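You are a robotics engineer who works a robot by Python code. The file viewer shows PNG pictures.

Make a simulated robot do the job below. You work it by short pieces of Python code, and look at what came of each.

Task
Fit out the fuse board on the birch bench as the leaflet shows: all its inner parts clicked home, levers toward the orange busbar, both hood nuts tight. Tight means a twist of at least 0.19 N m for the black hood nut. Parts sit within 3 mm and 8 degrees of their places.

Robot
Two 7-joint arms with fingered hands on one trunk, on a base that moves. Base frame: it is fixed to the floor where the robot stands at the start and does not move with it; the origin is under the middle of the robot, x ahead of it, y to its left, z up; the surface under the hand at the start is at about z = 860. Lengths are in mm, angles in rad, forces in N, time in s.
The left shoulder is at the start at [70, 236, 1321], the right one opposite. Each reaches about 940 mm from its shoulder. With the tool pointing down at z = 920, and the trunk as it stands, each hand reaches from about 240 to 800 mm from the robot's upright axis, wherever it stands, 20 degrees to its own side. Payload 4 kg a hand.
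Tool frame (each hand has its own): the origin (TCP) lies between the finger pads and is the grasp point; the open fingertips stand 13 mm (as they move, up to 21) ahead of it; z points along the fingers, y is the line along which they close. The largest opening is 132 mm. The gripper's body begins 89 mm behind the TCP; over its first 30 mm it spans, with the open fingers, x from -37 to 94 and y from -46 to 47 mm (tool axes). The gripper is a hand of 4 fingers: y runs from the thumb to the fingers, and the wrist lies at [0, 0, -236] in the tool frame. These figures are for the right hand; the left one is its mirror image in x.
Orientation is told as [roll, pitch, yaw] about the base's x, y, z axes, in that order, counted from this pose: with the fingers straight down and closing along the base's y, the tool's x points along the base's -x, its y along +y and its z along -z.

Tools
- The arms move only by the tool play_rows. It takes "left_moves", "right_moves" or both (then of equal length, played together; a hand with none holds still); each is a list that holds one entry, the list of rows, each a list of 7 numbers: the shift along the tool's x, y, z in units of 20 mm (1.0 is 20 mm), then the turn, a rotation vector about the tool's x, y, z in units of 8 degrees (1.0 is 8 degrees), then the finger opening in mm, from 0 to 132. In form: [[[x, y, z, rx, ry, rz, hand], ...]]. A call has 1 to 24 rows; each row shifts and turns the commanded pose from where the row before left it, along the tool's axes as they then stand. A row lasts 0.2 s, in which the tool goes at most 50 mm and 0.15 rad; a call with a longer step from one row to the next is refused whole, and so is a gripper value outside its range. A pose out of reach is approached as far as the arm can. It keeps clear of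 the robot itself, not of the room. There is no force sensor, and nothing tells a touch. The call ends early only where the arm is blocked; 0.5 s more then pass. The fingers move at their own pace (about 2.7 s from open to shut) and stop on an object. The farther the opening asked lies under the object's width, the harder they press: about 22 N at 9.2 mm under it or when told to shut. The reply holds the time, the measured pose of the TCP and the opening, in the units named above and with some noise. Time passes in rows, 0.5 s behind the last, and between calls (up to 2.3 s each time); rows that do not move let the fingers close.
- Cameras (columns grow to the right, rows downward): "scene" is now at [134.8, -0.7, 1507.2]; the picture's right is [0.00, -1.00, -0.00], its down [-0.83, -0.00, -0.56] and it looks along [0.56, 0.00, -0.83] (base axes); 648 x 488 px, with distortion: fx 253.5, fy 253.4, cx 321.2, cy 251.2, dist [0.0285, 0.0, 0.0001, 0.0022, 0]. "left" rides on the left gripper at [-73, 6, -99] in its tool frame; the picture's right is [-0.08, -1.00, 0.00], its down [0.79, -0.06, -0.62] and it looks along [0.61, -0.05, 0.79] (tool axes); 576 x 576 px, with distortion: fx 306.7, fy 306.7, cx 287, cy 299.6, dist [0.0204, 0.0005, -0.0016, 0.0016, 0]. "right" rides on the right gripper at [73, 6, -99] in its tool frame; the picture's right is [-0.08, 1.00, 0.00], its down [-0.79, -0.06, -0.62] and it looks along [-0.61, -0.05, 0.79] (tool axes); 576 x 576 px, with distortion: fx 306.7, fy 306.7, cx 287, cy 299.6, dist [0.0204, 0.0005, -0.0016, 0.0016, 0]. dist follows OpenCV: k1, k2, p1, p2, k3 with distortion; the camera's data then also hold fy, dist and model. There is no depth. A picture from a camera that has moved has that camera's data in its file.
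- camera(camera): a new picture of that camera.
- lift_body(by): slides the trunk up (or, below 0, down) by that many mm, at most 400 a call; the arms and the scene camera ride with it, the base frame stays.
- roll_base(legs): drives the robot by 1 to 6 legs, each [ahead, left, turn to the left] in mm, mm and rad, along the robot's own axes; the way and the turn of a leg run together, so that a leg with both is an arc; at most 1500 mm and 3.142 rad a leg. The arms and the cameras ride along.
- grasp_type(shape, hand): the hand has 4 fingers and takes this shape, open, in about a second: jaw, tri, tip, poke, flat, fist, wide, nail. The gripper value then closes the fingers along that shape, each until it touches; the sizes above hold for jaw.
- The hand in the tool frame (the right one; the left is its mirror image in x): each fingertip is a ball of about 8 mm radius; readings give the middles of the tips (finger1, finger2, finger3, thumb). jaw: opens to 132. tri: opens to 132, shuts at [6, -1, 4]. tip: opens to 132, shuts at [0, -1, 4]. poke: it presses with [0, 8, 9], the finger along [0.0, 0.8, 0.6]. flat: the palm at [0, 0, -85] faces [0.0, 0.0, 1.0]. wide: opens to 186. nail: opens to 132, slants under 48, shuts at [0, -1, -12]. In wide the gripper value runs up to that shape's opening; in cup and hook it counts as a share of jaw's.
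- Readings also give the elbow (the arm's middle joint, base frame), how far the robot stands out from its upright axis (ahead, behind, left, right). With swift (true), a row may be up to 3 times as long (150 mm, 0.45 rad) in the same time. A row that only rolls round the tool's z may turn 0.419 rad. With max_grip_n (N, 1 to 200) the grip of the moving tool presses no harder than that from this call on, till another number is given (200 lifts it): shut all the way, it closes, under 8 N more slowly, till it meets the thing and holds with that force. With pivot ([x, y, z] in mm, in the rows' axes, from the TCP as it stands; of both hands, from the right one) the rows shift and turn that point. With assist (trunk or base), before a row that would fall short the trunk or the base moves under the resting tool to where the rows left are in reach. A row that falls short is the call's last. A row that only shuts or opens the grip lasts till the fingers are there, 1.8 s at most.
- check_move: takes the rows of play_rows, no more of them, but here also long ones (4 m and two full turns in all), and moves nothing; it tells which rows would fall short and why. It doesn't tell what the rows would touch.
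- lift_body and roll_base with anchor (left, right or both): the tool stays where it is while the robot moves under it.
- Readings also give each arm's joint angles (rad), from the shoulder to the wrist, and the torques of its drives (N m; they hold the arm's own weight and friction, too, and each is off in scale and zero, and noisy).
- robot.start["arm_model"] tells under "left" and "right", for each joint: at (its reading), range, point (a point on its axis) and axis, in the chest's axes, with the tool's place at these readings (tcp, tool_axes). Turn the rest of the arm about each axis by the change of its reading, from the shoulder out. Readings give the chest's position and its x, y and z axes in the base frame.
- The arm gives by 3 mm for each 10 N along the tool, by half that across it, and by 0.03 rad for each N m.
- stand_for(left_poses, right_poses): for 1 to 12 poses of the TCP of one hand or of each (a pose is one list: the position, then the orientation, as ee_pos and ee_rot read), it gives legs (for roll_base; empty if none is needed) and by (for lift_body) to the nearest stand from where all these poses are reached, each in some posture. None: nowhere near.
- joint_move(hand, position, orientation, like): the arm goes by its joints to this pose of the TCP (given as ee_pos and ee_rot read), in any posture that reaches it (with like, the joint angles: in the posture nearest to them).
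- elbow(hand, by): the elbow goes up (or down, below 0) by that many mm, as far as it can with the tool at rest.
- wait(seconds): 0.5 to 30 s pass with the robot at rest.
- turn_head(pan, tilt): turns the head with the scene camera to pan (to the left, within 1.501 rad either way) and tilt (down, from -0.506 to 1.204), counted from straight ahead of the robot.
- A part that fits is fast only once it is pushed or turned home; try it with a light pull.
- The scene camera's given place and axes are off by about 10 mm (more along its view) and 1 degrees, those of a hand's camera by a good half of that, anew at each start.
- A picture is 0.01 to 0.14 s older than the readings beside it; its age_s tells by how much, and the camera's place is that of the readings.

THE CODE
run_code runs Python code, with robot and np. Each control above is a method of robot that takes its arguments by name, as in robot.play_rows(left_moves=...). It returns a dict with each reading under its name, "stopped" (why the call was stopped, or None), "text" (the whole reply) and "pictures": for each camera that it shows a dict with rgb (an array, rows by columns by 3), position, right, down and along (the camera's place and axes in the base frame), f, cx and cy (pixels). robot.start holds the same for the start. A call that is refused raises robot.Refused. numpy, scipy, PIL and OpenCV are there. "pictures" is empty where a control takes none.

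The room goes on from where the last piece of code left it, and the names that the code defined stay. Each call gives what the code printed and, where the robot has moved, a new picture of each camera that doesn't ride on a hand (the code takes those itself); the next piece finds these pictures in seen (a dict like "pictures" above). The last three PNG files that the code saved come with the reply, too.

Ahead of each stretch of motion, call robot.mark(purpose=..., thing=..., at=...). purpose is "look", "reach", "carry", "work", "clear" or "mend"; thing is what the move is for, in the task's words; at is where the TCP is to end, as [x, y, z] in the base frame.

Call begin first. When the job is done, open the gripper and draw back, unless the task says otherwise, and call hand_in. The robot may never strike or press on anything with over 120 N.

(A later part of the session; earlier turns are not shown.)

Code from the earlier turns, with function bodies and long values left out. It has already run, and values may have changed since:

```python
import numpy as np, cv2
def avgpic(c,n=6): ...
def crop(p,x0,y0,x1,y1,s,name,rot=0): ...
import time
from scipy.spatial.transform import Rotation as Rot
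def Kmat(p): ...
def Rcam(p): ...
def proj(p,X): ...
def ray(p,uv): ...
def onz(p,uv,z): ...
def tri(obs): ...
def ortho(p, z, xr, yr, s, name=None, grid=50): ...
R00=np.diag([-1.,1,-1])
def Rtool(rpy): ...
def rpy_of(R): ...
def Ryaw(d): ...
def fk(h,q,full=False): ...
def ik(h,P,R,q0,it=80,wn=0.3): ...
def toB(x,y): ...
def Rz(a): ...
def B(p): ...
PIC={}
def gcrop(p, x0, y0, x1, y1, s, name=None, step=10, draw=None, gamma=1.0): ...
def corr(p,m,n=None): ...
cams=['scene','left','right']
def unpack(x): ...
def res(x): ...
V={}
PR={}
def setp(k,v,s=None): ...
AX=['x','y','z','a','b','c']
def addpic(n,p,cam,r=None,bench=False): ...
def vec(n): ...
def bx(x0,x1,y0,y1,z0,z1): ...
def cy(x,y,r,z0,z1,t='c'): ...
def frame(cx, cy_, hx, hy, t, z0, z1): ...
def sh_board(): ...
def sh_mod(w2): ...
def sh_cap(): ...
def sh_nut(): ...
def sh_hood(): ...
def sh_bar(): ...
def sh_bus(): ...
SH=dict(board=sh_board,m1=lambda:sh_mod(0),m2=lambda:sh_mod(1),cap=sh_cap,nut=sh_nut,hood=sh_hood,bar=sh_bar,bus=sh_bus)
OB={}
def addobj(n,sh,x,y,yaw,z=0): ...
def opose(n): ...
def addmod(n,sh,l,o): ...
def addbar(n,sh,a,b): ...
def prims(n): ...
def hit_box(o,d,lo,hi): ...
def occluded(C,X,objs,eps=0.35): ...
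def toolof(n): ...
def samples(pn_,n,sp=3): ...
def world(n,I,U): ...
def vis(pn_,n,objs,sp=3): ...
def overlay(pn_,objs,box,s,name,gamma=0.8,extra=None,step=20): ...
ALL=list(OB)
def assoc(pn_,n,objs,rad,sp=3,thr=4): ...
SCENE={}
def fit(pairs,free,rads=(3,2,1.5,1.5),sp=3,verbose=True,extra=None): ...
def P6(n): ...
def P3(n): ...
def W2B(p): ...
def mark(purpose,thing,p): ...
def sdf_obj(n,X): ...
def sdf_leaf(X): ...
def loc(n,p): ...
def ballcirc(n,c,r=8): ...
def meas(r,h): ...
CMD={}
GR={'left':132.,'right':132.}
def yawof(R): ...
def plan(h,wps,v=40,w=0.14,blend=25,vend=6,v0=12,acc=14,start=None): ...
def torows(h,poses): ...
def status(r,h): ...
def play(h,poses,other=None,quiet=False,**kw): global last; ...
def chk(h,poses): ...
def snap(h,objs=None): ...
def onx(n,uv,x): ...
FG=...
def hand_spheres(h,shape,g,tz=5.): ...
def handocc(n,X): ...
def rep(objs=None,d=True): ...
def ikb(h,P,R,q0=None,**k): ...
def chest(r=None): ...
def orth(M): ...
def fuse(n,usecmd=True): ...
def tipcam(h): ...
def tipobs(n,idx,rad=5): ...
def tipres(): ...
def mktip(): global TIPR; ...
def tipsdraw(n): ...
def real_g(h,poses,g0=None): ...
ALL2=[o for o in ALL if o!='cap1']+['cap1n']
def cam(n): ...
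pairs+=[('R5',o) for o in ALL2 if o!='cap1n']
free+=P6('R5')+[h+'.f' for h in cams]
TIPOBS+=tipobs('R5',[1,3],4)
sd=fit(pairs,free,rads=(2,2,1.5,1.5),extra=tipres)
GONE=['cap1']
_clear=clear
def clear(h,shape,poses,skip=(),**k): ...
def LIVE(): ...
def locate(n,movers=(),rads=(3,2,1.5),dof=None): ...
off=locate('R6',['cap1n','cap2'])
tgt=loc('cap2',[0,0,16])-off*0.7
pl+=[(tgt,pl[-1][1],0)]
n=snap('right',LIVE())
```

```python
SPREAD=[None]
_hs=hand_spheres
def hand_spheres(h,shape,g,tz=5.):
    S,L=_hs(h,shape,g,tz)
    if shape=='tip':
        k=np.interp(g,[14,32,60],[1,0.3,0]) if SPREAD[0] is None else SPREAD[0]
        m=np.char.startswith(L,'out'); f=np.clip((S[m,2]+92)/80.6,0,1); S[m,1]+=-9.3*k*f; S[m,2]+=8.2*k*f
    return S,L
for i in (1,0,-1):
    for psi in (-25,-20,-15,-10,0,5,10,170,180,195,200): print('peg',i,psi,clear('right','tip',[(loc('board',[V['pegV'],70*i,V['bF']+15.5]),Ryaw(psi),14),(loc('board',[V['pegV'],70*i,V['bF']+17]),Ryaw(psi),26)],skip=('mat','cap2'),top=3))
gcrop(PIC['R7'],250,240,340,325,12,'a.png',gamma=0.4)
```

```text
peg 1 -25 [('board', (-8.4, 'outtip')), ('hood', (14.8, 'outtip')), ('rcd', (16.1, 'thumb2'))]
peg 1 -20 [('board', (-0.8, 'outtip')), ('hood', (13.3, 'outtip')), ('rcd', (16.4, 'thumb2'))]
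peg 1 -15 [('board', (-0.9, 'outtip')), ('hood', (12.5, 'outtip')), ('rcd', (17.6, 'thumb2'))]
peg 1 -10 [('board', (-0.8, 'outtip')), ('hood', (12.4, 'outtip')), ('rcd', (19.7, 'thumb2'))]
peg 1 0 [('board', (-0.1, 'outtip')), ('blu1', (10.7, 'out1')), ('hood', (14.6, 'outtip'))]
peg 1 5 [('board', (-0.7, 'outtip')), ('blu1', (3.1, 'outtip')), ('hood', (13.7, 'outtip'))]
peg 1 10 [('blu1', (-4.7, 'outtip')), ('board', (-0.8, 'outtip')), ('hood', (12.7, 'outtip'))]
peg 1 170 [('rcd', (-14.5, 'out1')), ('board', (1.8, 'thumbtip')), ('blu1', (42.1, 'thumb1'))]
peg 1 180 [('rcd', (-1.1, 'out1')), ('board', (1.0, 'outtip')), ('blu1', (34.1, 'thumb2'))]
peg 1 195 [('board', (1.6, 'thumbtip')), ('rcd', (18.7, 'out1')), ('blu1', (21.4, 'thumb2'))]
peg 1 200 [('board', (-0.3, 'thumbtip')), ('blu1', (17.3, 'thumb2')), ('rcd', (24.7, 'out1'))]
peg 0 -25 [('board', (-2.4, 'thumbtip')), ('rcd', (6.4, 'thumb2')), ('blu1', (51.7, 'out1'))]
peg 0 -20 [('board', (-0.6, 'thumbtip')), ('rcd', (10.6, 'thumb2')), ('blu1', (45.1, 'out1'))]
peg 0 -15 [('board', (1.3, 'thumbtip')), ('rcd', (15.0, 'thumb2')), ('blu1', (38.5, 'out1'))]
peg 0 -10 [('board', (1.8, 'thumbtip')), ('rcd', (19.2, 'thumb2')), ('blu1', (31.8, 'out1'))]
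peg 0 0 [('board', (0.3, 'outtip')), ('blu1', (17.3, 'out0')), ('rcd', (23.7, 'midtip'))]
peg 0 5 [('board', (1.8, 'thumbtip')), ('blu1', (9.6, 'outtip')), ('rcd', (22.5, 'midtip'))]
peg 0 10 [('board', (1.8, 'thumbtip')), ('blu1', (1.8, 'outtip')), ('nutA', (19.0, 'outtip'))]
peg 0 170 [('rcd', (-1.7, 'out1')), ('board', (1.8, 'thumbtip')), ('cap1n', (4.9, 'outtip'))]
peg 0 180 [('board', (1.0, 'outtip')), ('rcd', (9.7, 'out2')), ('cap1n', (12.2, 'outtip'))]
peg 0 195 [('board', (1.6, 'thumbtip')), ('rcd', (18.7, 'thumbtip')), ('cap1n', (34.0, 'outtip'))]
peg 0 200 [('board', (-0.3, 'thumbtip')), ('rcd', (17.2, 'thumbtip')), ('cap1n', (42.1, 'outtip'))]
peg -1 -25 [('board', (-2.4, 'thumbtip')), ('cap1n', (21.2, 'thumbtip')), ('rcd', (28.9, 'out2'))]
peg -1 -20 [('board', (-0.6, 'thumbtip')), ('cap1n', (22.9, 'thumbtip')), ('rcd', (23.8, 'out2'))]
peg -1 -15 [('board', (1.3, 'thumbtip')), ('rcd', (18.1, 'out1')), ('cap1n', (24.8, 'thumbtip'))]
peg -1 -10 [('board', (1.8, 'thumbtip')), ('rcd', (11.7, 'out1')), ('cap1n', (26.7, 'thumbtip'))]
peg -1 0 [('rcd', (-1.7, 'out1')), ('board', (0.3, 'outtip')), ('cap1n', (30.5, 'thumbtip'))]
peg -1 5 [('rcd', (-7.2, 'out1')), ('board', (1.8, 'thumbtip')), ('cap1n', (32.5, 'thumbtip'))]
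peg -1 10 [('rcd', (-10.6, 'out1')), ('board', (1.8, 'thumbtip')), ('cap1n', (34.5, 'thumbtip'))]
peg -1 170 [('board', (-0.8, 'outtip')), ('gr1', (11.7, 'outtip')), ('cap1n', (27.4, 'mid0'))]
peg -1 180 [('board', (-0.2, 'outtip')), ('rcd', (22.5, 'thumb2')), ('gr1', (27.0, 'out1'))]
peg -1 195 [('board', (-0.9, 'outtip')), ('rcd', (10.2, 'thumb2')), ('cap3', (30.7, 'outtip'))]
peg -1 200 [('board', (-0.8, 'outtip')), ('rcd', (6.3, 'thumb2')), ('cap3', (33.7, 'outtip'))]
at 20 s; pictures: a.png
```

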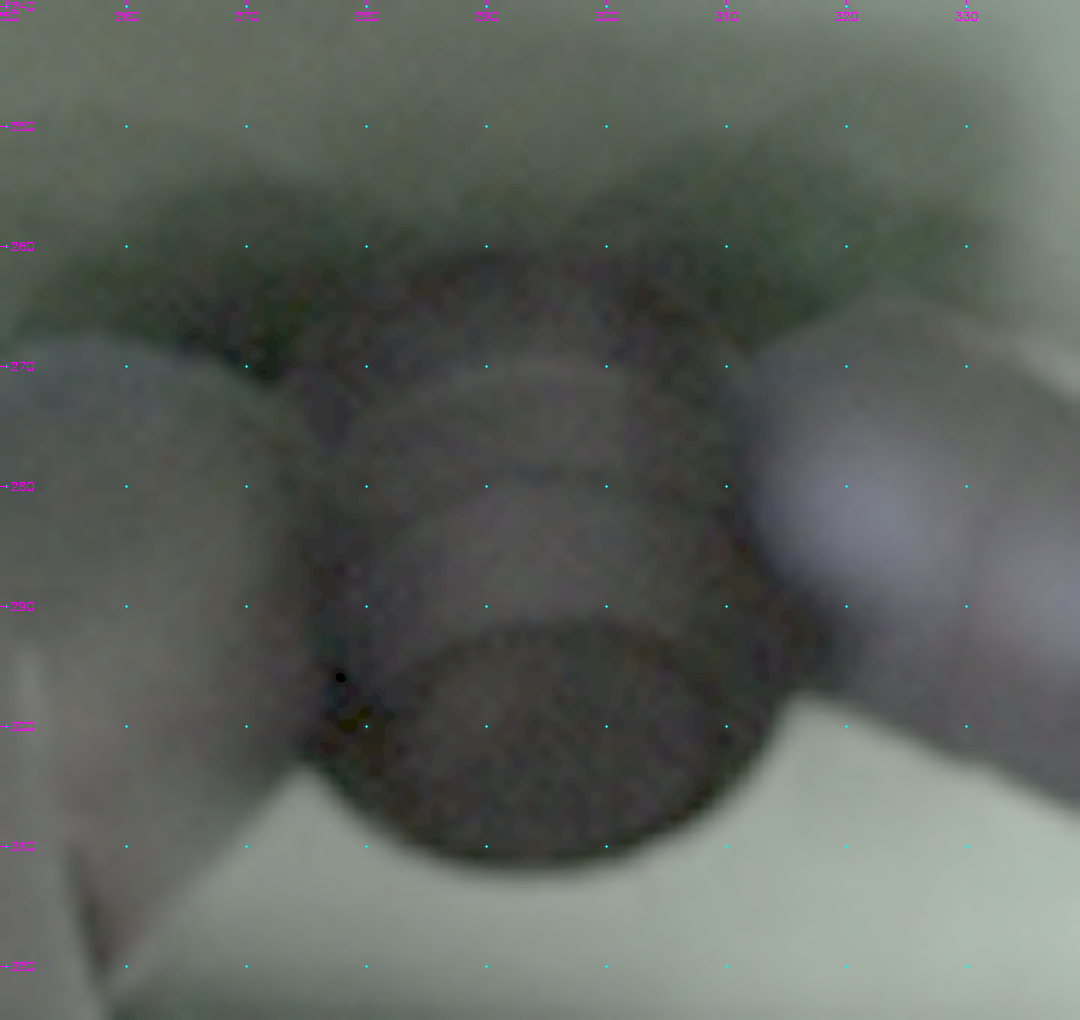

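```python
def opose(n):
    if '@' in n:
        b,p=n.split('@'); v=vec(b); Rt,t=toolof(p); U=Rt@R00
        return U@Rot.from_euler('xyz',v[3:],degrees=True).as_matrix(),t+U@v[:3]
    v=vec(n); return Rot.from_euler('xyz',v[3:],degrees=True).as_matrix(),np.array([v[0],v[1],v[2]+V['z0']])
class OBD(dict):
    def __missing__(s,k): return HS[k.split('@')[0]]
HS={}; OB=OBD(OB)
import inspect
def fit(pairs,free,rads=(3,2,1.5,1.5),sp=3,verbose=True,extra=None):
    free=list(dict.fromkeys(free))
    for rad in rads:
        A=[a for a in (assoc(p,o,SCENE[p],rad,sp) for p,o in pairs) if a]
        def rs(As):
            cs={p:cam(p) for p in {a['p'] for a in As}}
            return [((proj(cs[a['p']],world(a['o'],a['I'],a['U']))-a['uv'])*a['nr']).sum(1) for a in As]
        offs=np.cumsum([0]+[len(a['I']) for a in A]); w=np.concatenate([a['w'] for a in A])
        r0=rs(A); J=np.zeros((offs[-1],len(free)))
        for j,k in enumerate(free):
            pre=k.split('.')[0]
            idx=[i for i,a in enumerate(A) if '.' not in k or pre in(a['p'],a['o'].split('@')[0],PIC[a['p']]['cam'])]
            if not idx: continue
            if '.' not in k and k!='z0':
                b0={s_:str(SH[s_]()) for s_ in SH}; V[k]+=.01; ch={s_ for s_ in SH if str(SH[s_]())!=b0[s_]}; V[k]-=.01
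                idx=[i for i in idx if OB[A[i]['o']] in ch]
            V[k]+=.01; r1=rs([A[i] for i in idx]); V[k]-=.01
            for i,q in zip(idx,r1): J[offs[i]:offs[i+1],j]=(q-r0[i])/.01
        r=np.concatenate(r0); x0=np.array([V[k] for k in free]); mu=np.array([PR[k][0] for k in free]); sg=np.array([PR[k][1] for k in free]); dx=np.zeros(len(free))
        if extra:
            e0=extra(); Je=np.zeros((len(e0),len(free)))
            for j,k in enumerate(free): V[k]+=.01; Je[:,j]=(extra()-e0)/.01; V[k]-=.01
        for it in range(6):
            e=r+J@dx; ww=w*w/(1+(e/(rad*0.35))**2)
            H=(J.T*ww)@J+np.diag(1/sg**2); g=(J.T*ww)@r+(x0-mu)/sg**2
            if extra: H=H+Je.T@Je; g=g+Je.T@e0
            dx=-np.linalg.solve(H,g)
        for k,d in zip(free,dx): V[k]+=d
    e=r+J@dx; sd=dict(zip(free,np.sqrt(np.diag(np.linalg.inv(H)))))
    if verbose: print('n',len(e),'med|e|',np.median(np.abs(e)).round(2),'last step',np.abs(dx).max().round(2))
    return sd
HELD={}
def grab(h,o,n,sg=(1.5,1.5,0.7,3,3,3)):
    R,t=opose(o); Rt,P=toolof(n); U=Rt@R00; b=o+'h'; HS[b]=OB[o]
    for a,val,s in zip(AX,np.r_[U.T@(t-P),Rot.from_matrix(U.T@R).as_euler('xyz',degrees=True)],sg): setp(f'{b}.{a}',val,s)
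    HELD[h]=b; GONE.append(o); print(b,vec(b))
def heldspheres(h):
    b=HELD[h]; v=vec(b); R=Rot.from_euler('xyz',v[3:],degrees=True).as_matrix(); ty,lo,hi=prims(b+'@'); pts=[]
    for k,a,c in zip(ty,lo,hi):
        if k in 'dh': continue
        g=np.stack(np.meshgrid(*[np.linspace(a[j],c[j],max(2,int((c[j]-a[j])/7)+1)) for j in range(3)]),-1).reshape(-1,3)
        g=g[(np.isclose(g,a)|np.isclose(g,c)).sum(1)>=(2 if len(g)>300 else 1)]
        if k=='c': m=(a+c)[:2]/2; d=g[:,:2]-m; nn=np.maximum(np.linalg.norm(d,axis=1)/((c-a)[0]/2),1); g[:,:2]=m+d/nn[:,None]
        pts.append(g)
    X=(np.vstack(pts)@R.T+v[:3])@R00; return np.c_[X,np.zeros(len(X))]
def toolfor(h,Rw,tw,tilt=False):
    """tool pose that puts the held thing at (Rw,tw)"""
    v=vec(HELD[h]).copy()
    if not tilt: v[3:5]=0
    Rr=Rot.from_euler('xyz',v[3:],degrees=True).as_matrix(); U=Rw@Rr.T
    return tw-U@v[:3],U@R00
def snaph(h,dof='xyzab',rads=(3,2,1.5,1.5)):
    n=snap(h,LIVE()); fuse(n); b=HELD[h]; o=f'{b}@{n}'; SCENE[n].append(o)
    sd=fit([(n,a) for a in SCENE[n]],P6(n)+[f'{b}.{a}' for a in dof],rads=rads,verbose=False); showh(n,sd); return n
def showh(n,sd=None):
    h=PIC[n]['cam']; b=HELD[h]; R,t=toolof(n); c=PIC[n]['cmd']; print(n,'tool-cmd',t-c[0],'rot mrad',(Rot.from_matrix(R@c[1].T).as_rotvec()*1000).round(1),'noise',vec(n))
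    Ro,to=opose(f'{b}@{n}'); Rb,tb=opose('board')
    print('  in hand',vec(b),'sd',np.array([sd.get(f'{b}.{a}',0) for a in AX]) if sd else '','| in board',Rb.T@(to-tb),Rot.from_matrix(Rb.T@Ro).as_euler('xyz',degrees=True))
V['cap2.x'],V['cap2.y']=469.2,-49.7
grab('right','cap2','R7'); V['cap2h.c']=0; PR['cap2h.c']=(0,1); V['cap2h.x']=1.7; V['cap2h.y']=0
peg=lambda i,z=0: loc('board',[V['pegV'],i*V['pegD'],V['bF']+z])
P,R=toolfor('right',Rz(np.radians(-10)),peg(0,16))
c=CMD['right'][0]; z0=V['z0']
pl=plan('right',[([c[0],c[1],z0+112],None,0),([P[0],P[1],z0+112],R,0),(P,R,0)],v=38,blend=30)
print(len(pl),clear('right','tip',[(a,b,14) for a,b,_ in pl],held=heldspheres('right'),skip=('mat',)))
```

```text
cap2h [  0.69  -0.29 -15.95  -0.     0.11 -15.37]
11 [('board', (8.9, 'held')), ('rcd', (17.9, 'thumb1')), ('gr1', (19.0, 'thumb1')), ('yel', (27.7, 'thumb2'))]
at 20 s; pictures: none, as the robot has not moved
```

```python
mark('carry','black cap',toolfor('right',Rz(np.radians(-10)),peg(0))[0])
play('right',pl)
n=snaph('right')
overlay(n,SCENE[n],(0,0,576,576),2,'a.png',gamma=0.7)
overlay(n,SCENE[n],(230,210,360,330),9,'b.png',gamma=0.5)
```

```text
right t=23.3 stop=None cmd=[577.46 109.91 910.53] yaw=-10.0 meas-cmd=[ 0.08 -0.63  0.17] rot(mrad)=[-3.  1.  2.] grip=13.6 tips=[[22.6, 78.4, 3.3], [0.3, 15.3, 4.9], [-22.7, 78.2, 4.0], [0.1, -14.7, 3.6]]
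   q=[1.667, 0.201, -2.018, 1.581, -1.145, 0.086, 1.56] tau=[17.16, 0.9, 5.17, -0.98, 0.01, -0.23, -0.13] trunk=[-800.0, 140.0]
R8 tool-cmd [-0.36 -1.3   0.62] rot mrad [-2.7 -4.2  0.2] noise [-0.72 -0.52 -0.02  0.78 -4.48 -1.45]
  in hand [  1.49   0.41 -15.42  -1.29   3.09   0.  ] sd [0.43 0.32 0.54 2.04 1.5  0.  ] | in board [-68.46  -0.89  24.58] [ -1.4    2.83 -10.37]
at 23 s; pictures: scene, a.png, b.png
```

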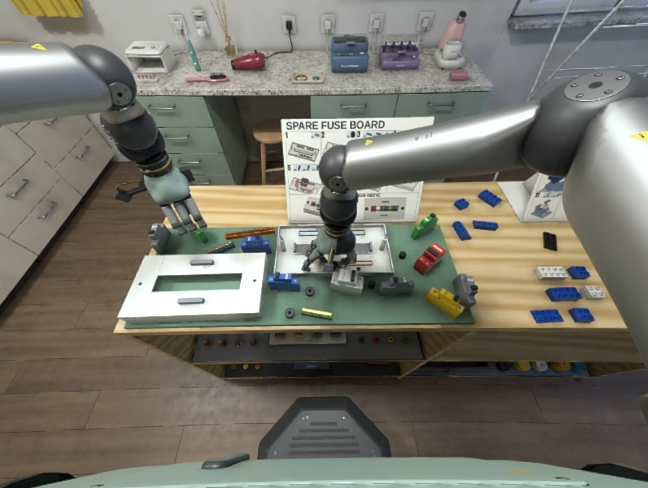

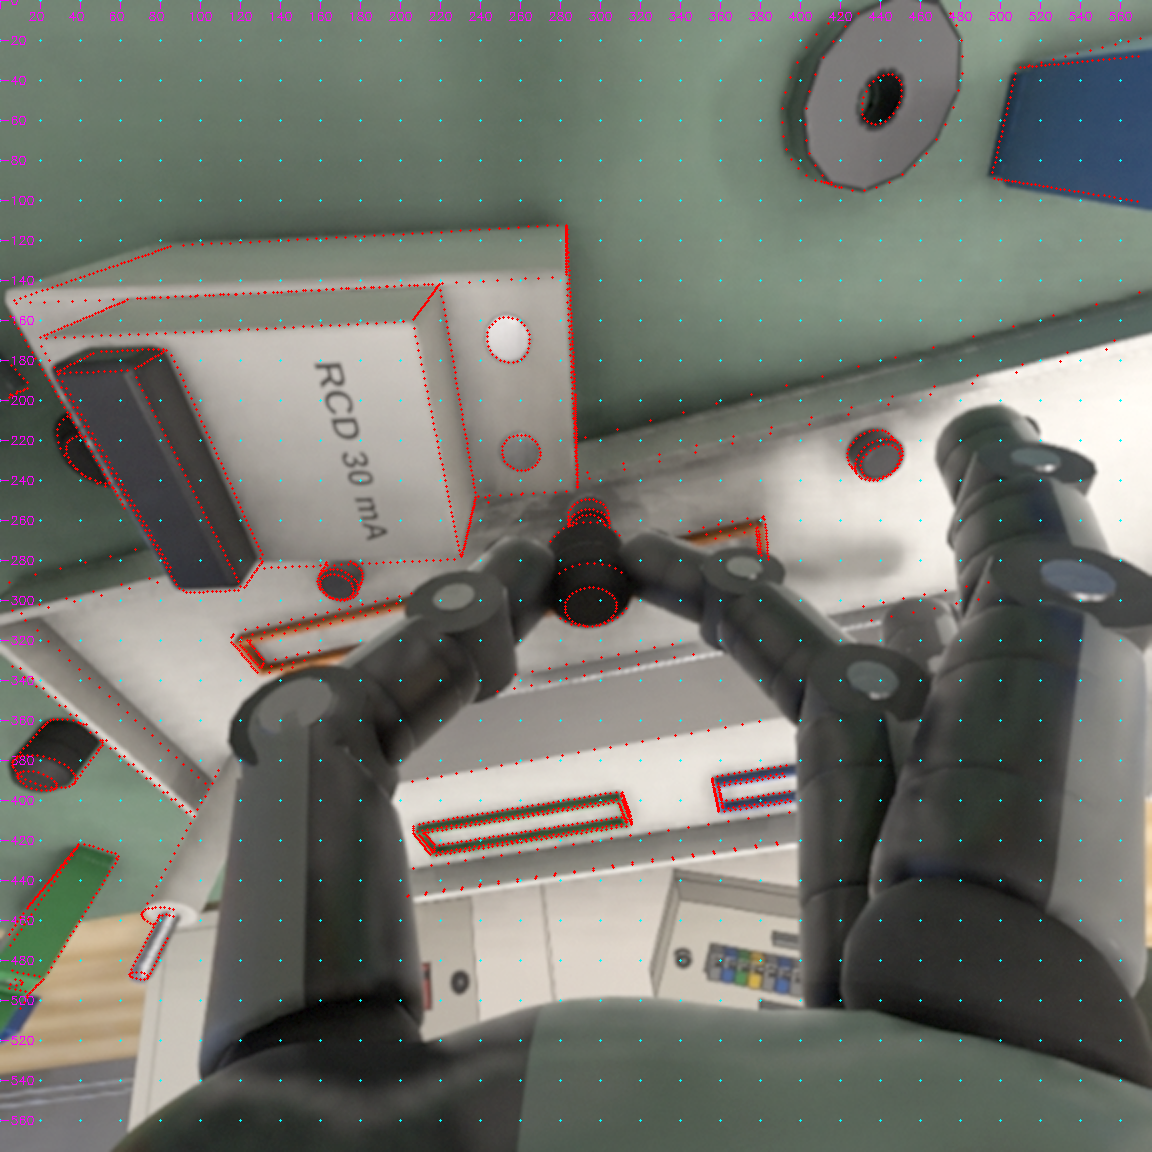

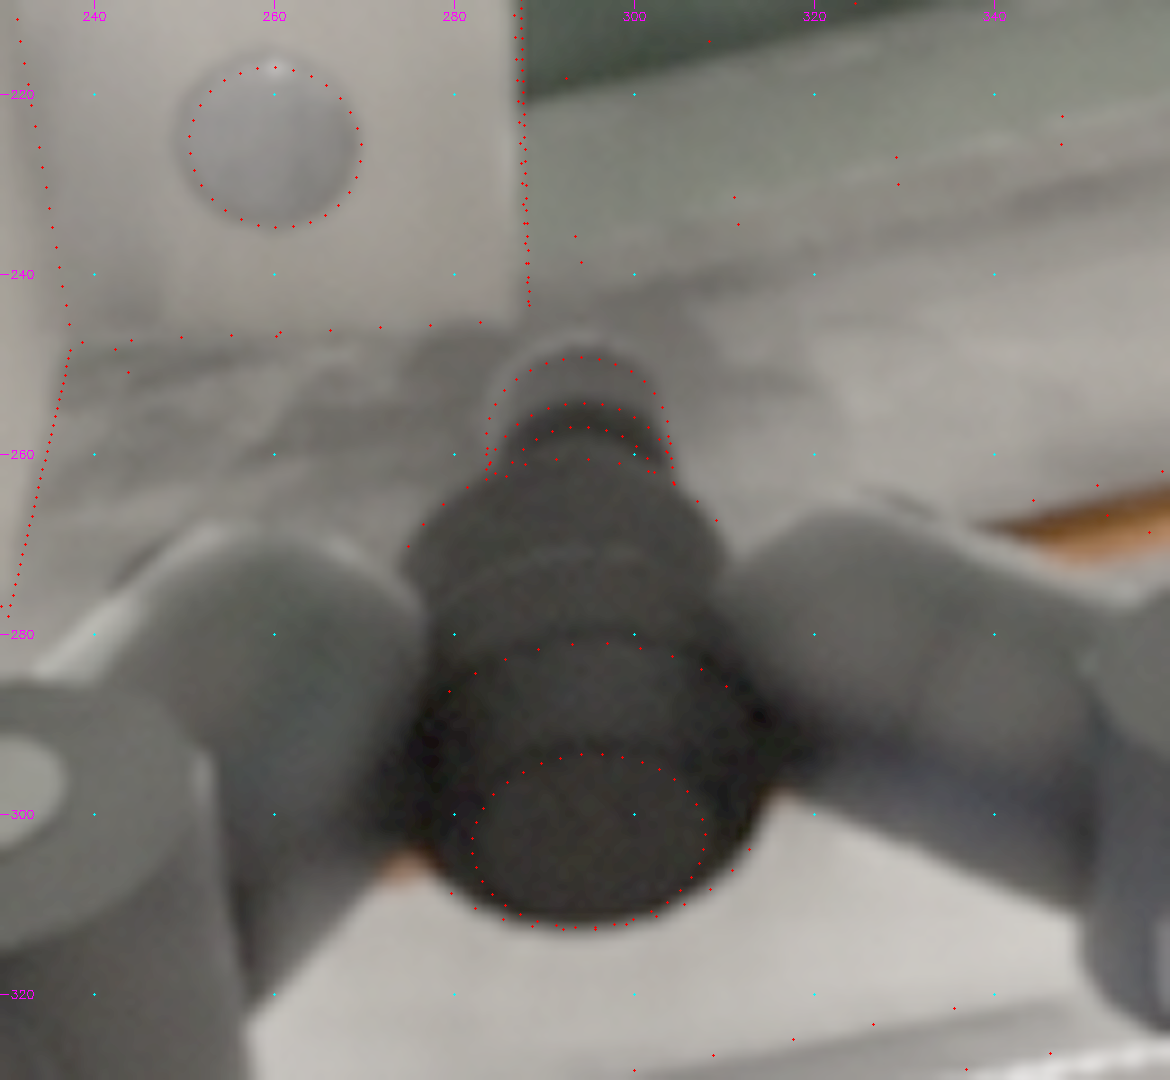

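```python
def hand_spheres(h,shape,g,tz=5.):
    if shape!='tip': return _hs(h,shape,g,tz)
    S,L=_hs(h,shape,g,tz); So,Lo=_hs(h,'jaw',140,3.6); y=np.interp(g,[0,14,30,37],[78,92,99,101.5]) if SPREAD[0] is None else SPREAD[0]
    m=np.char.startswith(L,'out'); S=S[~m]; L=L[~m]; k=(101.5-y)/23.5
    A=np.array([(101.3,-11.4),(89,-27),(68,-53),(35,-92)])*(1-k)+np.array([(78,3.6),(73,-15.5),(60,-46.5),(35,-92)])*k; E=[];EL=[]; rs=(8,9.5,11,11.5)
    for x in(23,-23):
        for j in range(3):
            n_=int(np.linalg.norm(A[j]-A[j+1])/5)+1
            for s in np.arange(n_)/n_: E.append([x,*(A[j]*(1-s)+A[j+1]*s),rs[j]*(1-s)+rs[j+1]*s]); EL.append('out'+('tip' if j==0 and s<.3 else str(j)))
    return np.vstack([S,E]),np.r_[L,EL]
def handocc(n,X):
    p=PIC[n]
    if p['cam']=='scene' or p.get('tips') is None: return np.zeros(len(X),bool)
    h=p['cam']; r=p['read']; R,t=toolof(n); C=(cam(n)['position']-t)@R; Xt=(X-t)@R; d=Xt-C; Ln=np.linalg.norm(d,axis=1); d=d/Ln[:,None]
    if 'hs' not in p:
        tp=p['tips']; sv=SPREAD[0]; SPREAD[0]=tp[0,1]; S,L=hand_spheres(h,r[h+'_shape'],tp[1,1]-tp[3,1]-17.7); SPREAD[0]=sv
        k=(L!='cam')&(L!='palm'); S=S[k].copy(); L=L[k]; m=~np.char.startswith(L,'out')|(r[h+'_shape']=='jaw')
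        S[m,1]+=(tp[1,1]+tp[3,1]+1.7)/2*np.clip((S[m,2]+92)/97,0,1); S[:,3]+=np.where(S[:,2]>-2,0.6,2); p['hs']=S
    S=p['hs']; tt=d@(S[:,:3]-C).T; dist=np.linalg.norm(C+d[:,None]*tt[...,None]-S[None,:,:3],axis=-1)
    return ((dist<S[:,3])&(tt<Ln[:,None]+6)).any(1)|(proj(cam(n),X)[:,1]>500)
setp('bT',3,0.15); V['bW']=87; V['bL']=165.3
def addglobal(n,skip=()):
    global pairs,free
    pairs+=[(n,o) for o in SCENE[n] if o not in skip and '@' not in o]; free+=P6(n)
addglobal('R6'); addglobal('R7',['cap2']); addglobal('R8'); free+=P3('cap1n')
t=time.time(); sd=fit(pairs,free,rads=(2,2,1.5,1.5),extra=tipres); print(time.time()-t)
rep(); print([(h,round(V[h+'.f'],1)) for h in cams],[(k,vec(k)) for k in ['R4','R5','R6','R7','R8']])
sd=fit([('R8','cap2h@R8')],['cap2h.'+a for a in 'xyzab'],rads=(2,1.5,1.5)); showh('R8',sd)
SPREAD[0]=78
for psi in (-15,-12,0,3,5,8,10,14):
    P,R=toolfor('right',Rz(np.radians(psi)),peg(0,0)); print(psi,clear('right','tip',[(P,R,13.6)],skip=('mat',),top=3))
overlay('R8',SCENE['R8'],(0,150,520,500),2.6,'a.png',gamma=0.7)
```

```text
n 23734 med|e| 0.27 last step 0.87
31.482709646224976
z0=870.6 bL=165.1 bW=87.3 bT=3.3 bF=6.4 bH=19.5 pegV=-69.0 pegD=69.8 pegR=5.2 pegH=7.0 pegC=1.0 frT=0.3 frH=4.2 oV=-50.0 oW=-33.4 oL=76.4 oD=6.6 gV=61.5 gW=-60.0 bW2=59.5 gL=42.0 gD=8.6 railW=17.7 railL=114.2 railH=6.2 stopT=5.6 stopW=14.2 stopH=18.4 postW=145.0 postR=6.7 postH=59.2 studR=2.6 studH=74.8 mL=40.1 mH=48.6 nL=22.1 nH=68.1 mW=7.7 mW2=16.6 lvC=-12.0 lvL=4.5 lvH=76.1 lvG=1.4 scP=31.0 scR=3.2 capR=9.2 capH=19.3 capC=3.6 nutR=12.0 nutH=14.9 nutHole=3.2 hL=164.8 hW=87.1 hH=41.0 winL=109.1 winW=23.8 holeP=144.6 holeR=3.6 hdV=55.0 hdL=28.8 hdW=5.6 hdH=14.0 barL=39.8 barW=6.5 barH=14.8 brL=37.0 brW=3.6 brH=23.2 busL=74.9 busW=4.8 busH=15.0 cbW=1.7 cbL=72.0 cbH=23.1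 bsP=10.0 bsR=2.3
board [648.89 110.94   0.     0.     0.     0.47] | blu1 [525.91 242.28   0.     0.     0.   -95.13] | gr1 [513.06 -48.88   0.     0.     0.   -85.32] | yel [ 471.19 -158.19    0.      0.      0.     48.31] | gr2 [ 502.56 -218.21    0.      0.      0.     -1.61] | grnR [ 714.92 -168.87    0.      0.      0.    122.69] | main [ 601.22 -156.36    0.      0.      0.    -51.02] | rcd [525.32  78.01   0.     0.     0.    78.38] | blu2 [645.74 331.99   0.     0.     0.    93.08] | grnL [ 705.17  527.57    0.      0.      0.   -124.6 ] | gr3 [679.56 617.8    0.     0.     0.     4.64] | cap1 [453.62  26.03   0.     0.     0.     0.  ] | cap2 [470.04 -49.43   0.     0.     0.     0.  ] | cap3 [625.95 -90.99   0.     0.     0.     0.  ] | nutA [511.5  175.28   0.     0.     0.     0.  ] | nutB [452.08 225.55   0.     0.     0.     0.  ] | hood [525.19 462.52   0.     0.     0.     1.28] | gbar [449.78 157.16   0.     0.     0.   -10.9 ] | bbar [650.48 440.68   0.     0.     0.    29.4 ] | bus [709.4  363.32   0.     0.     0.     9.76] | cap1n [531.79   9.85   0.     0.     0.     0.  ] | scene [-0.92 -8.66 19.32 10.46  5.48 14.9 ] | left [ 0.    1.36  0.08 -9.91 -0.38 -0.05] | right [-4.52 -1.5  -9.59 -6.32 13.11  5.12] | 
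[('scene', np.float64(3.2)), ('left', np.float64(1.6)), ('right', np.float64(4.1))] [('R4', array([-0.22,  0.16, -0.16, -1.4 , -0.65,  0.35])), ('R5', array([ 0.19, -0.37, -0.1 , -0.87, -1.03,  0.24])), ('R6', array([ 0.32,  0.27, -0.16,  0.84,  0.36, -0.64])), ('R7', array([-0.16, -0.5 , -0.3 ,  0.36, -0.8 , -1.19])), ('R8', array([ 0.24,  0.08, -0.01,  0.13, -0.79, -0.27]))]
n 47 med|e| 0.24 last step 0.19
R8 tool-cmd [ 0.26 -0.67  0.38] rot mrad [-3.3 -0.5  1.4] noise [ 0.24  0.08 -0.01  0.13 -0.79 -0.27]
  in hand [  1.87   0.3  -15.86  -1.17   1.92   0.  ] sd [0.42 0.28 0.54 1.72 1.56 0.  ] | in board [-69.28  -1.22  24.44] [ -1.35   1.86 -10.4 ]
-15 [('board', (-1.3, 'thumbtip')), ('rcd', (13.7, 'thumb2')), ('blu1', (37.4, 'out1'))]
-12 [('board', (-0.6, 'outtip')), ('rcd', (16.1, 'thumb2')), ('blu1', (33.8, 'out1'))]
0 [('board', (-2.0, 'outtip')), ('blu1', (20.4, 'outtip')), ('rcd', (22.4, 'thumbtip'))]
3 [('board', (2.0, 'outtip')), ('blu1', (17.7, 'outtip')), ('nutA', (21.3, 'outtip'))]
5 [('board', (2.2, 'thumbtip')), ('blu1', (16.3, 'outtip')), ('nutA', (18.5, 'outtip'))]
8 [('board', (2.2, 'thumbtip')), ('nutA', (14.3, 'outtip')), ('blu1', (14.9, 'outtip'))]
10 [('board', (1.8, 'midtip')), ('nutA', (11.6, 'outtip')), ('blu1', (14.4, 'outtip'))]
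14 [('board', (0.5, 'outtip')), ('nutA', (6.3, 'outtip')), ('blu1', (15.0, 'outtip'))]
at 23 s; pictures: a.png
```

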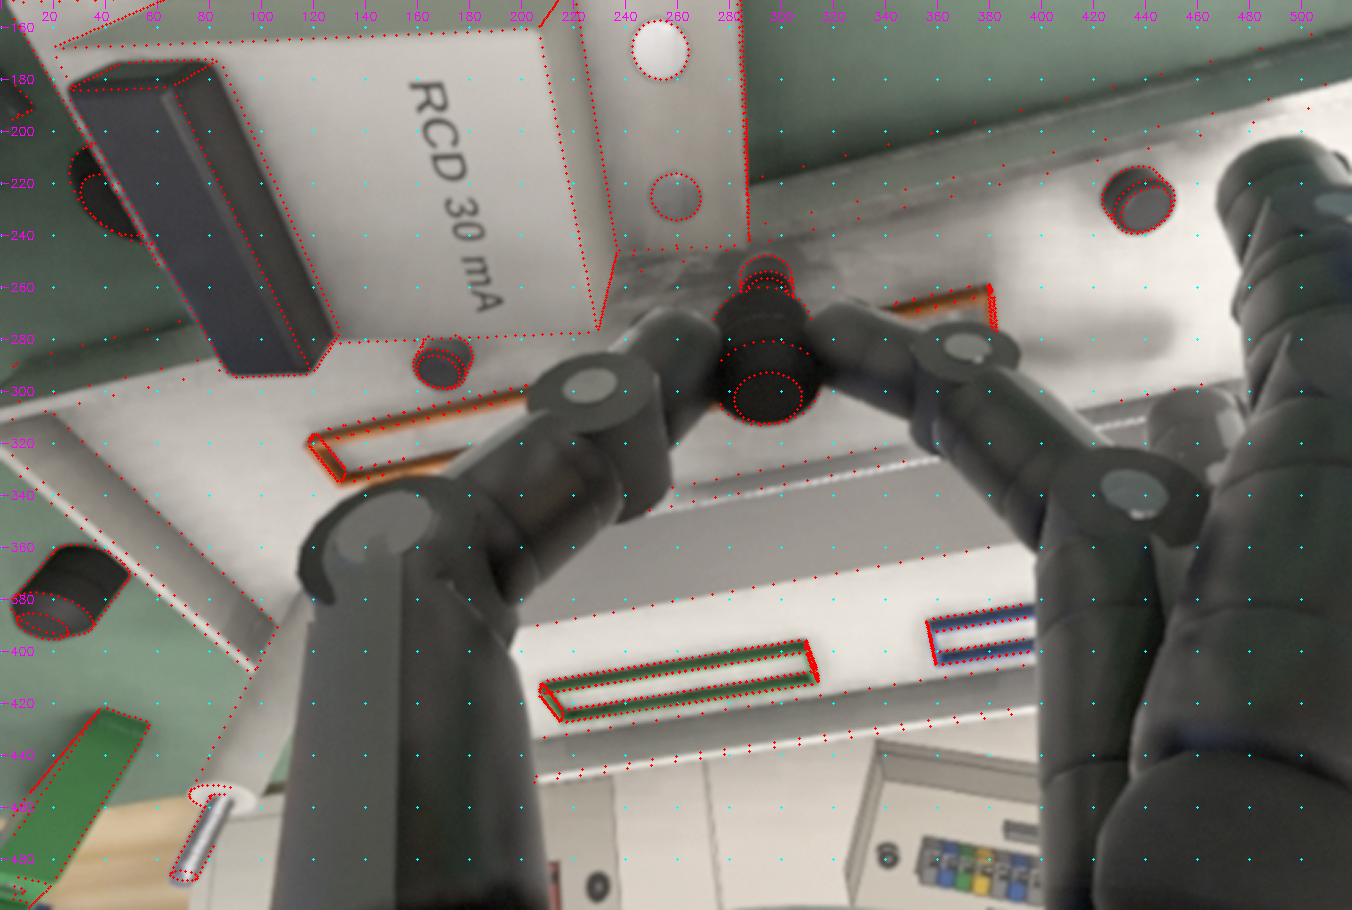

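```python
setp('frT',1.7,0.02); setp('frH',4,0.05); V['oL']=77.5; V['oD']=7.5; V['gL']=42.8; V['gD']=9.3
off=toolof('R8')[1]-PIC['R8']['cmd'][0]
V['cap2h.a']=V['cap2h.b']=0; V['cap2h.x']=1.9; V['cap2h.y']=0.4
P,R=toolfor('right',Rz(np.radians(6)),peg(0,10)); P2,_=toolfor('right',Rz(np.radians(6)),peg(0,15))
pl=plan('right',[(P2-off,R,0),(P-off,R,0)],v=20,w=0.12)
print(len(pl),clear('right','tip',[(a,b,13.6) for a,b,_ in pl],skip=('mat',)))
play('right',pl)
n=snaph('right')
overlay(n,SCENE[n],(0,100,576,500),2.2,'a.png',gamma=0.7)
overlay(n,SCENE[n],(230,210,360,330),9,'b.png',gamma=0.5)
```

```text
3 [('board', (5.6, 'midtip')), ('blu1', (15.1, 'outtip')), ('nutA', (20.1, 'outtip')), ('rcd', (20.8, 'thumbtip'))]
right t=24.3 stop=None cmd=[577.77 110.46 902.47] yaw=6.0 meas-cmd=[ 0.58 -0.07  1.33] rot(mrad)=[ 2.  4. -2.] grip=13.6 tips=[[22.6, 78.4, 3.3], [0.3, 15.3, 4.9], [-22.7, 78.2, 4.0], [0.1, -14.7, 3.6]]
   q=[1.696, 0.18, -2.079, 1.581, -1.08, 0.117, 1.306] tau=[16.87, 0.58, 5.1, -0.97, 0.06, -0.12, -0.11] trunk=[-800.0, 140.0]
R9 tool-cmd [ 0.41 -0.16  0.93] rot mrad [-1.5  4.  -2.3] noise [ 0.2   0.59  0.01 -1.85  0.3  -1.14]
  in hand [  2.18   0.18 -15.64  -1.66  -1.     0.  ] sd [0.36 0.22 0.51 1.3  1.13 0.  ] | in board [-68.63   0.3   17.14] [-1.72 -0.76  5.4 ]
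at 24 s; pictures: scene, a.png, b.png
```

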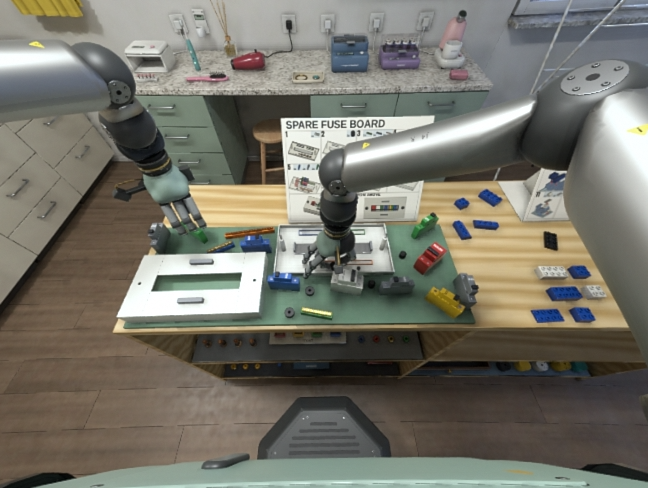

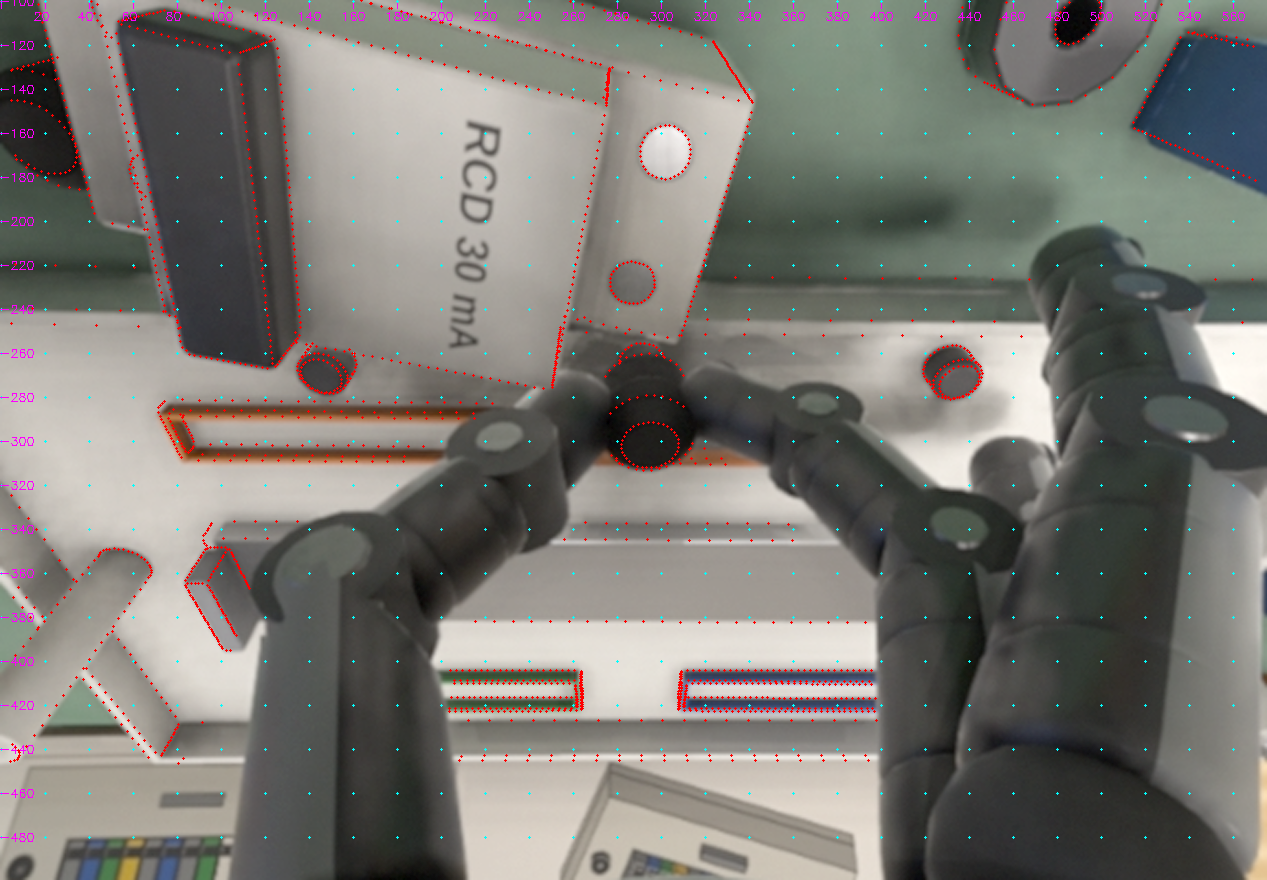

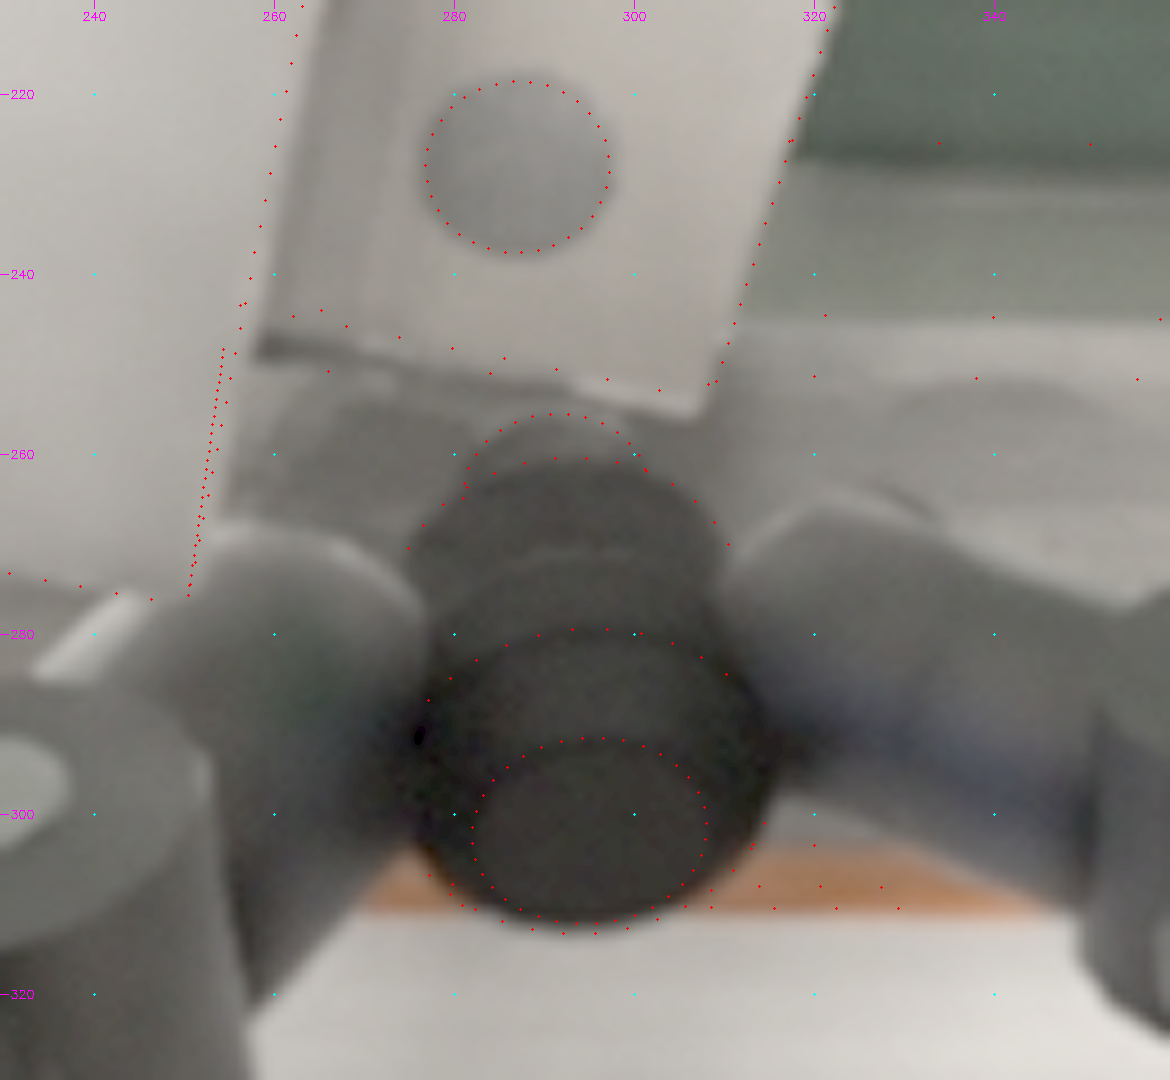

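```python
def line(h,d,n,g=None,R=None):
    P0,R0=CMD[h]; return [(P0+np.array(d,float)*(i+1)/n,R0 if R is None else R,GR[h] if g is None else g) for i in range(n)]
mark('work','black cap',CMD['right'][0]+[0,0,-11])
play('right',line('right',[-0.3,-0.3,-14.5],5))
PR['cap2h.z']=(V['cap2h.z'],3)
n=snaph('right')
overlay(n,SCENE[n],(0,100,576,500),2.2,'a.png',gamma=0.7)
overlay(n,SCENE[n],(230,210,360,330),9,'b.png',gamma=0.5)
```

```text
right t=25.5 stop=None cmd=[577.47 110.16 887.97] yaw=6.0 meas-cmd=[-0.51  0.3   3.23] rot(mrad)=[ 2.  2. -4.] grip=13.5 tips=[[22.6, 76.6, 3.8], [0.3, 15.3, 4.9], [-23.7, 76.8, 4.4], [0.1, -15.1, 2.5]]
   q=[1.672, 0.175, -2.087, 1.564, -1.068, 0.101, 1.297] tau=[13.8, -0.28, 3.38, -1.62, 0.11, -0.27, -0.16] trunk=[-800.0, 140.0]
R10 tool-cmd [ 0.19 -0.35  3.86] rot mrad [ 0.7  0.1 -6.1] noise [ 0.24  0.49  0.83 -0.86 -1.07 -2.24]
  in hand [  1.05   0.42 -13.91  -0.19  -0.57   0.  ] sd [1.09 0.39 1.07 1.78 1.4  0.  ] | in board [-70.24  -0.03   7.31] [-0.15 -0.57  5.18]
at 26 s; pictures: scene, a.png, b.png
```

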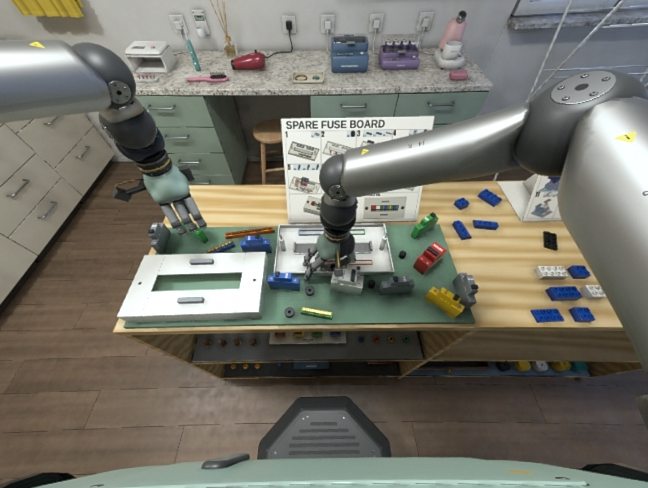

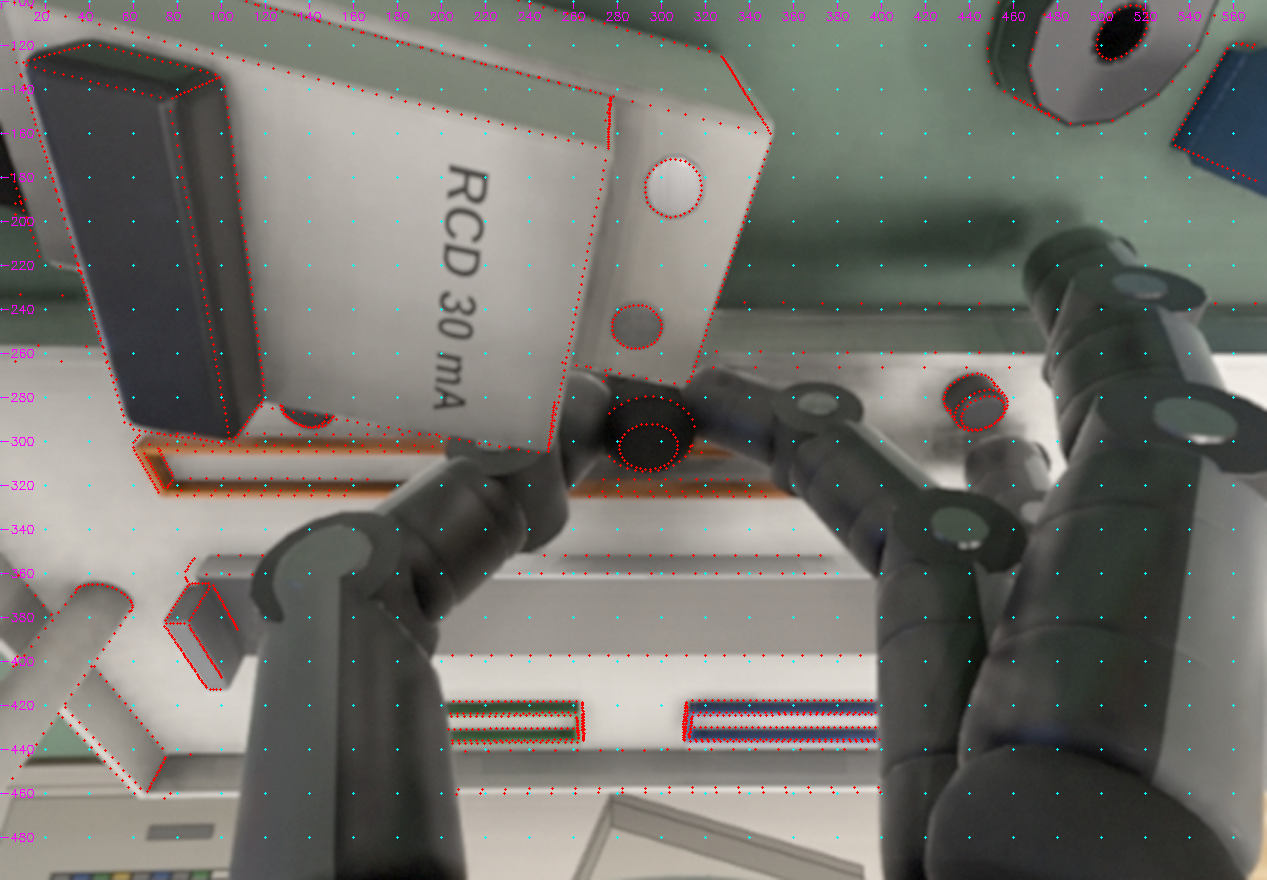

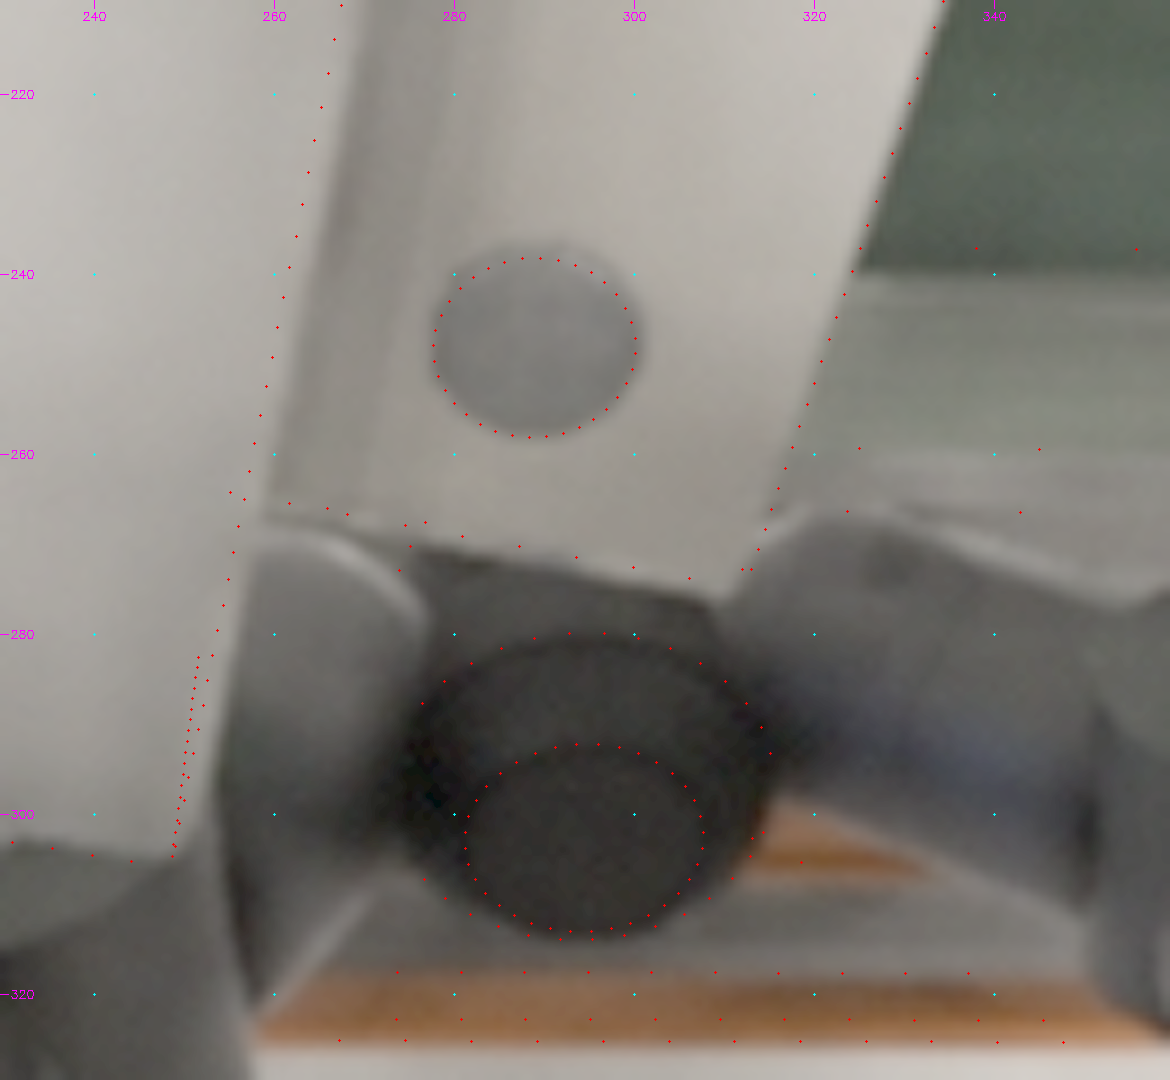

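```python
play('right',line('right',[0,0,6.5],3))
n=snap('right',LIVE()); fuse(n,False)
locate(n,['board'],dof=P6)
for k in P6('board'): PR[k]=(V[k],PR[k][1])
addobj('capP1','cap',*peg(0)[:2],0,V['bF']); SCENE[n].append('capP1')
fit([(n,'capP1')],['capP1.z'],rads=(3,2,1.5)); print(vec('capP1'))
overlay(n,SCENE[n],(0,100,576,500),2.2,'a.png',gamma=0.7)
overlay(n,SCENE[n],(230,210,360,330),9,'b.png',gamma=0.5)
```

```text
right t=26.3 stop=None cmd=[577.47 110.16 894.47] yaw=6.0 meas-cmd=[-0.94 -0.67 -0.57] rot(mrad)=[ 3.  4. -4.] grip=13.3 tips=[[22.6, 76.6, 3.8], [0.3, 15.3, 4.9], [-23.7, 76.8, 4.4], [0.1, -15.1, 2.5]]
   q=[1.676, 0.178, -2.084, 1.571, -1.072, 0.103, 1.299] tau=[18.44, 1.08, 5.76, -1.06, -0.46, 0.2, -0.05] trunk=[-800.0, 140.0]
R11 tool [577.55 109.83 893.17] tool-cmd [ 0.08 -0.33 -1.29] rot mrad [ 3.9  1.4 -1.7] noise [ 0.52  0.51 -1.09  1.67 -1.8   1.68]
   board [649.29 111.18   0.53   0.13   0.01   0.69] sd [0.08 0.08 0.1  0.03 0.04 0.04]
n 37 med|e| 0.6 last step 0.01
[580.27 110.34   5.9    0.     0.     0.  ]
at 26 s; pictures: scene, a.png, b.png
```

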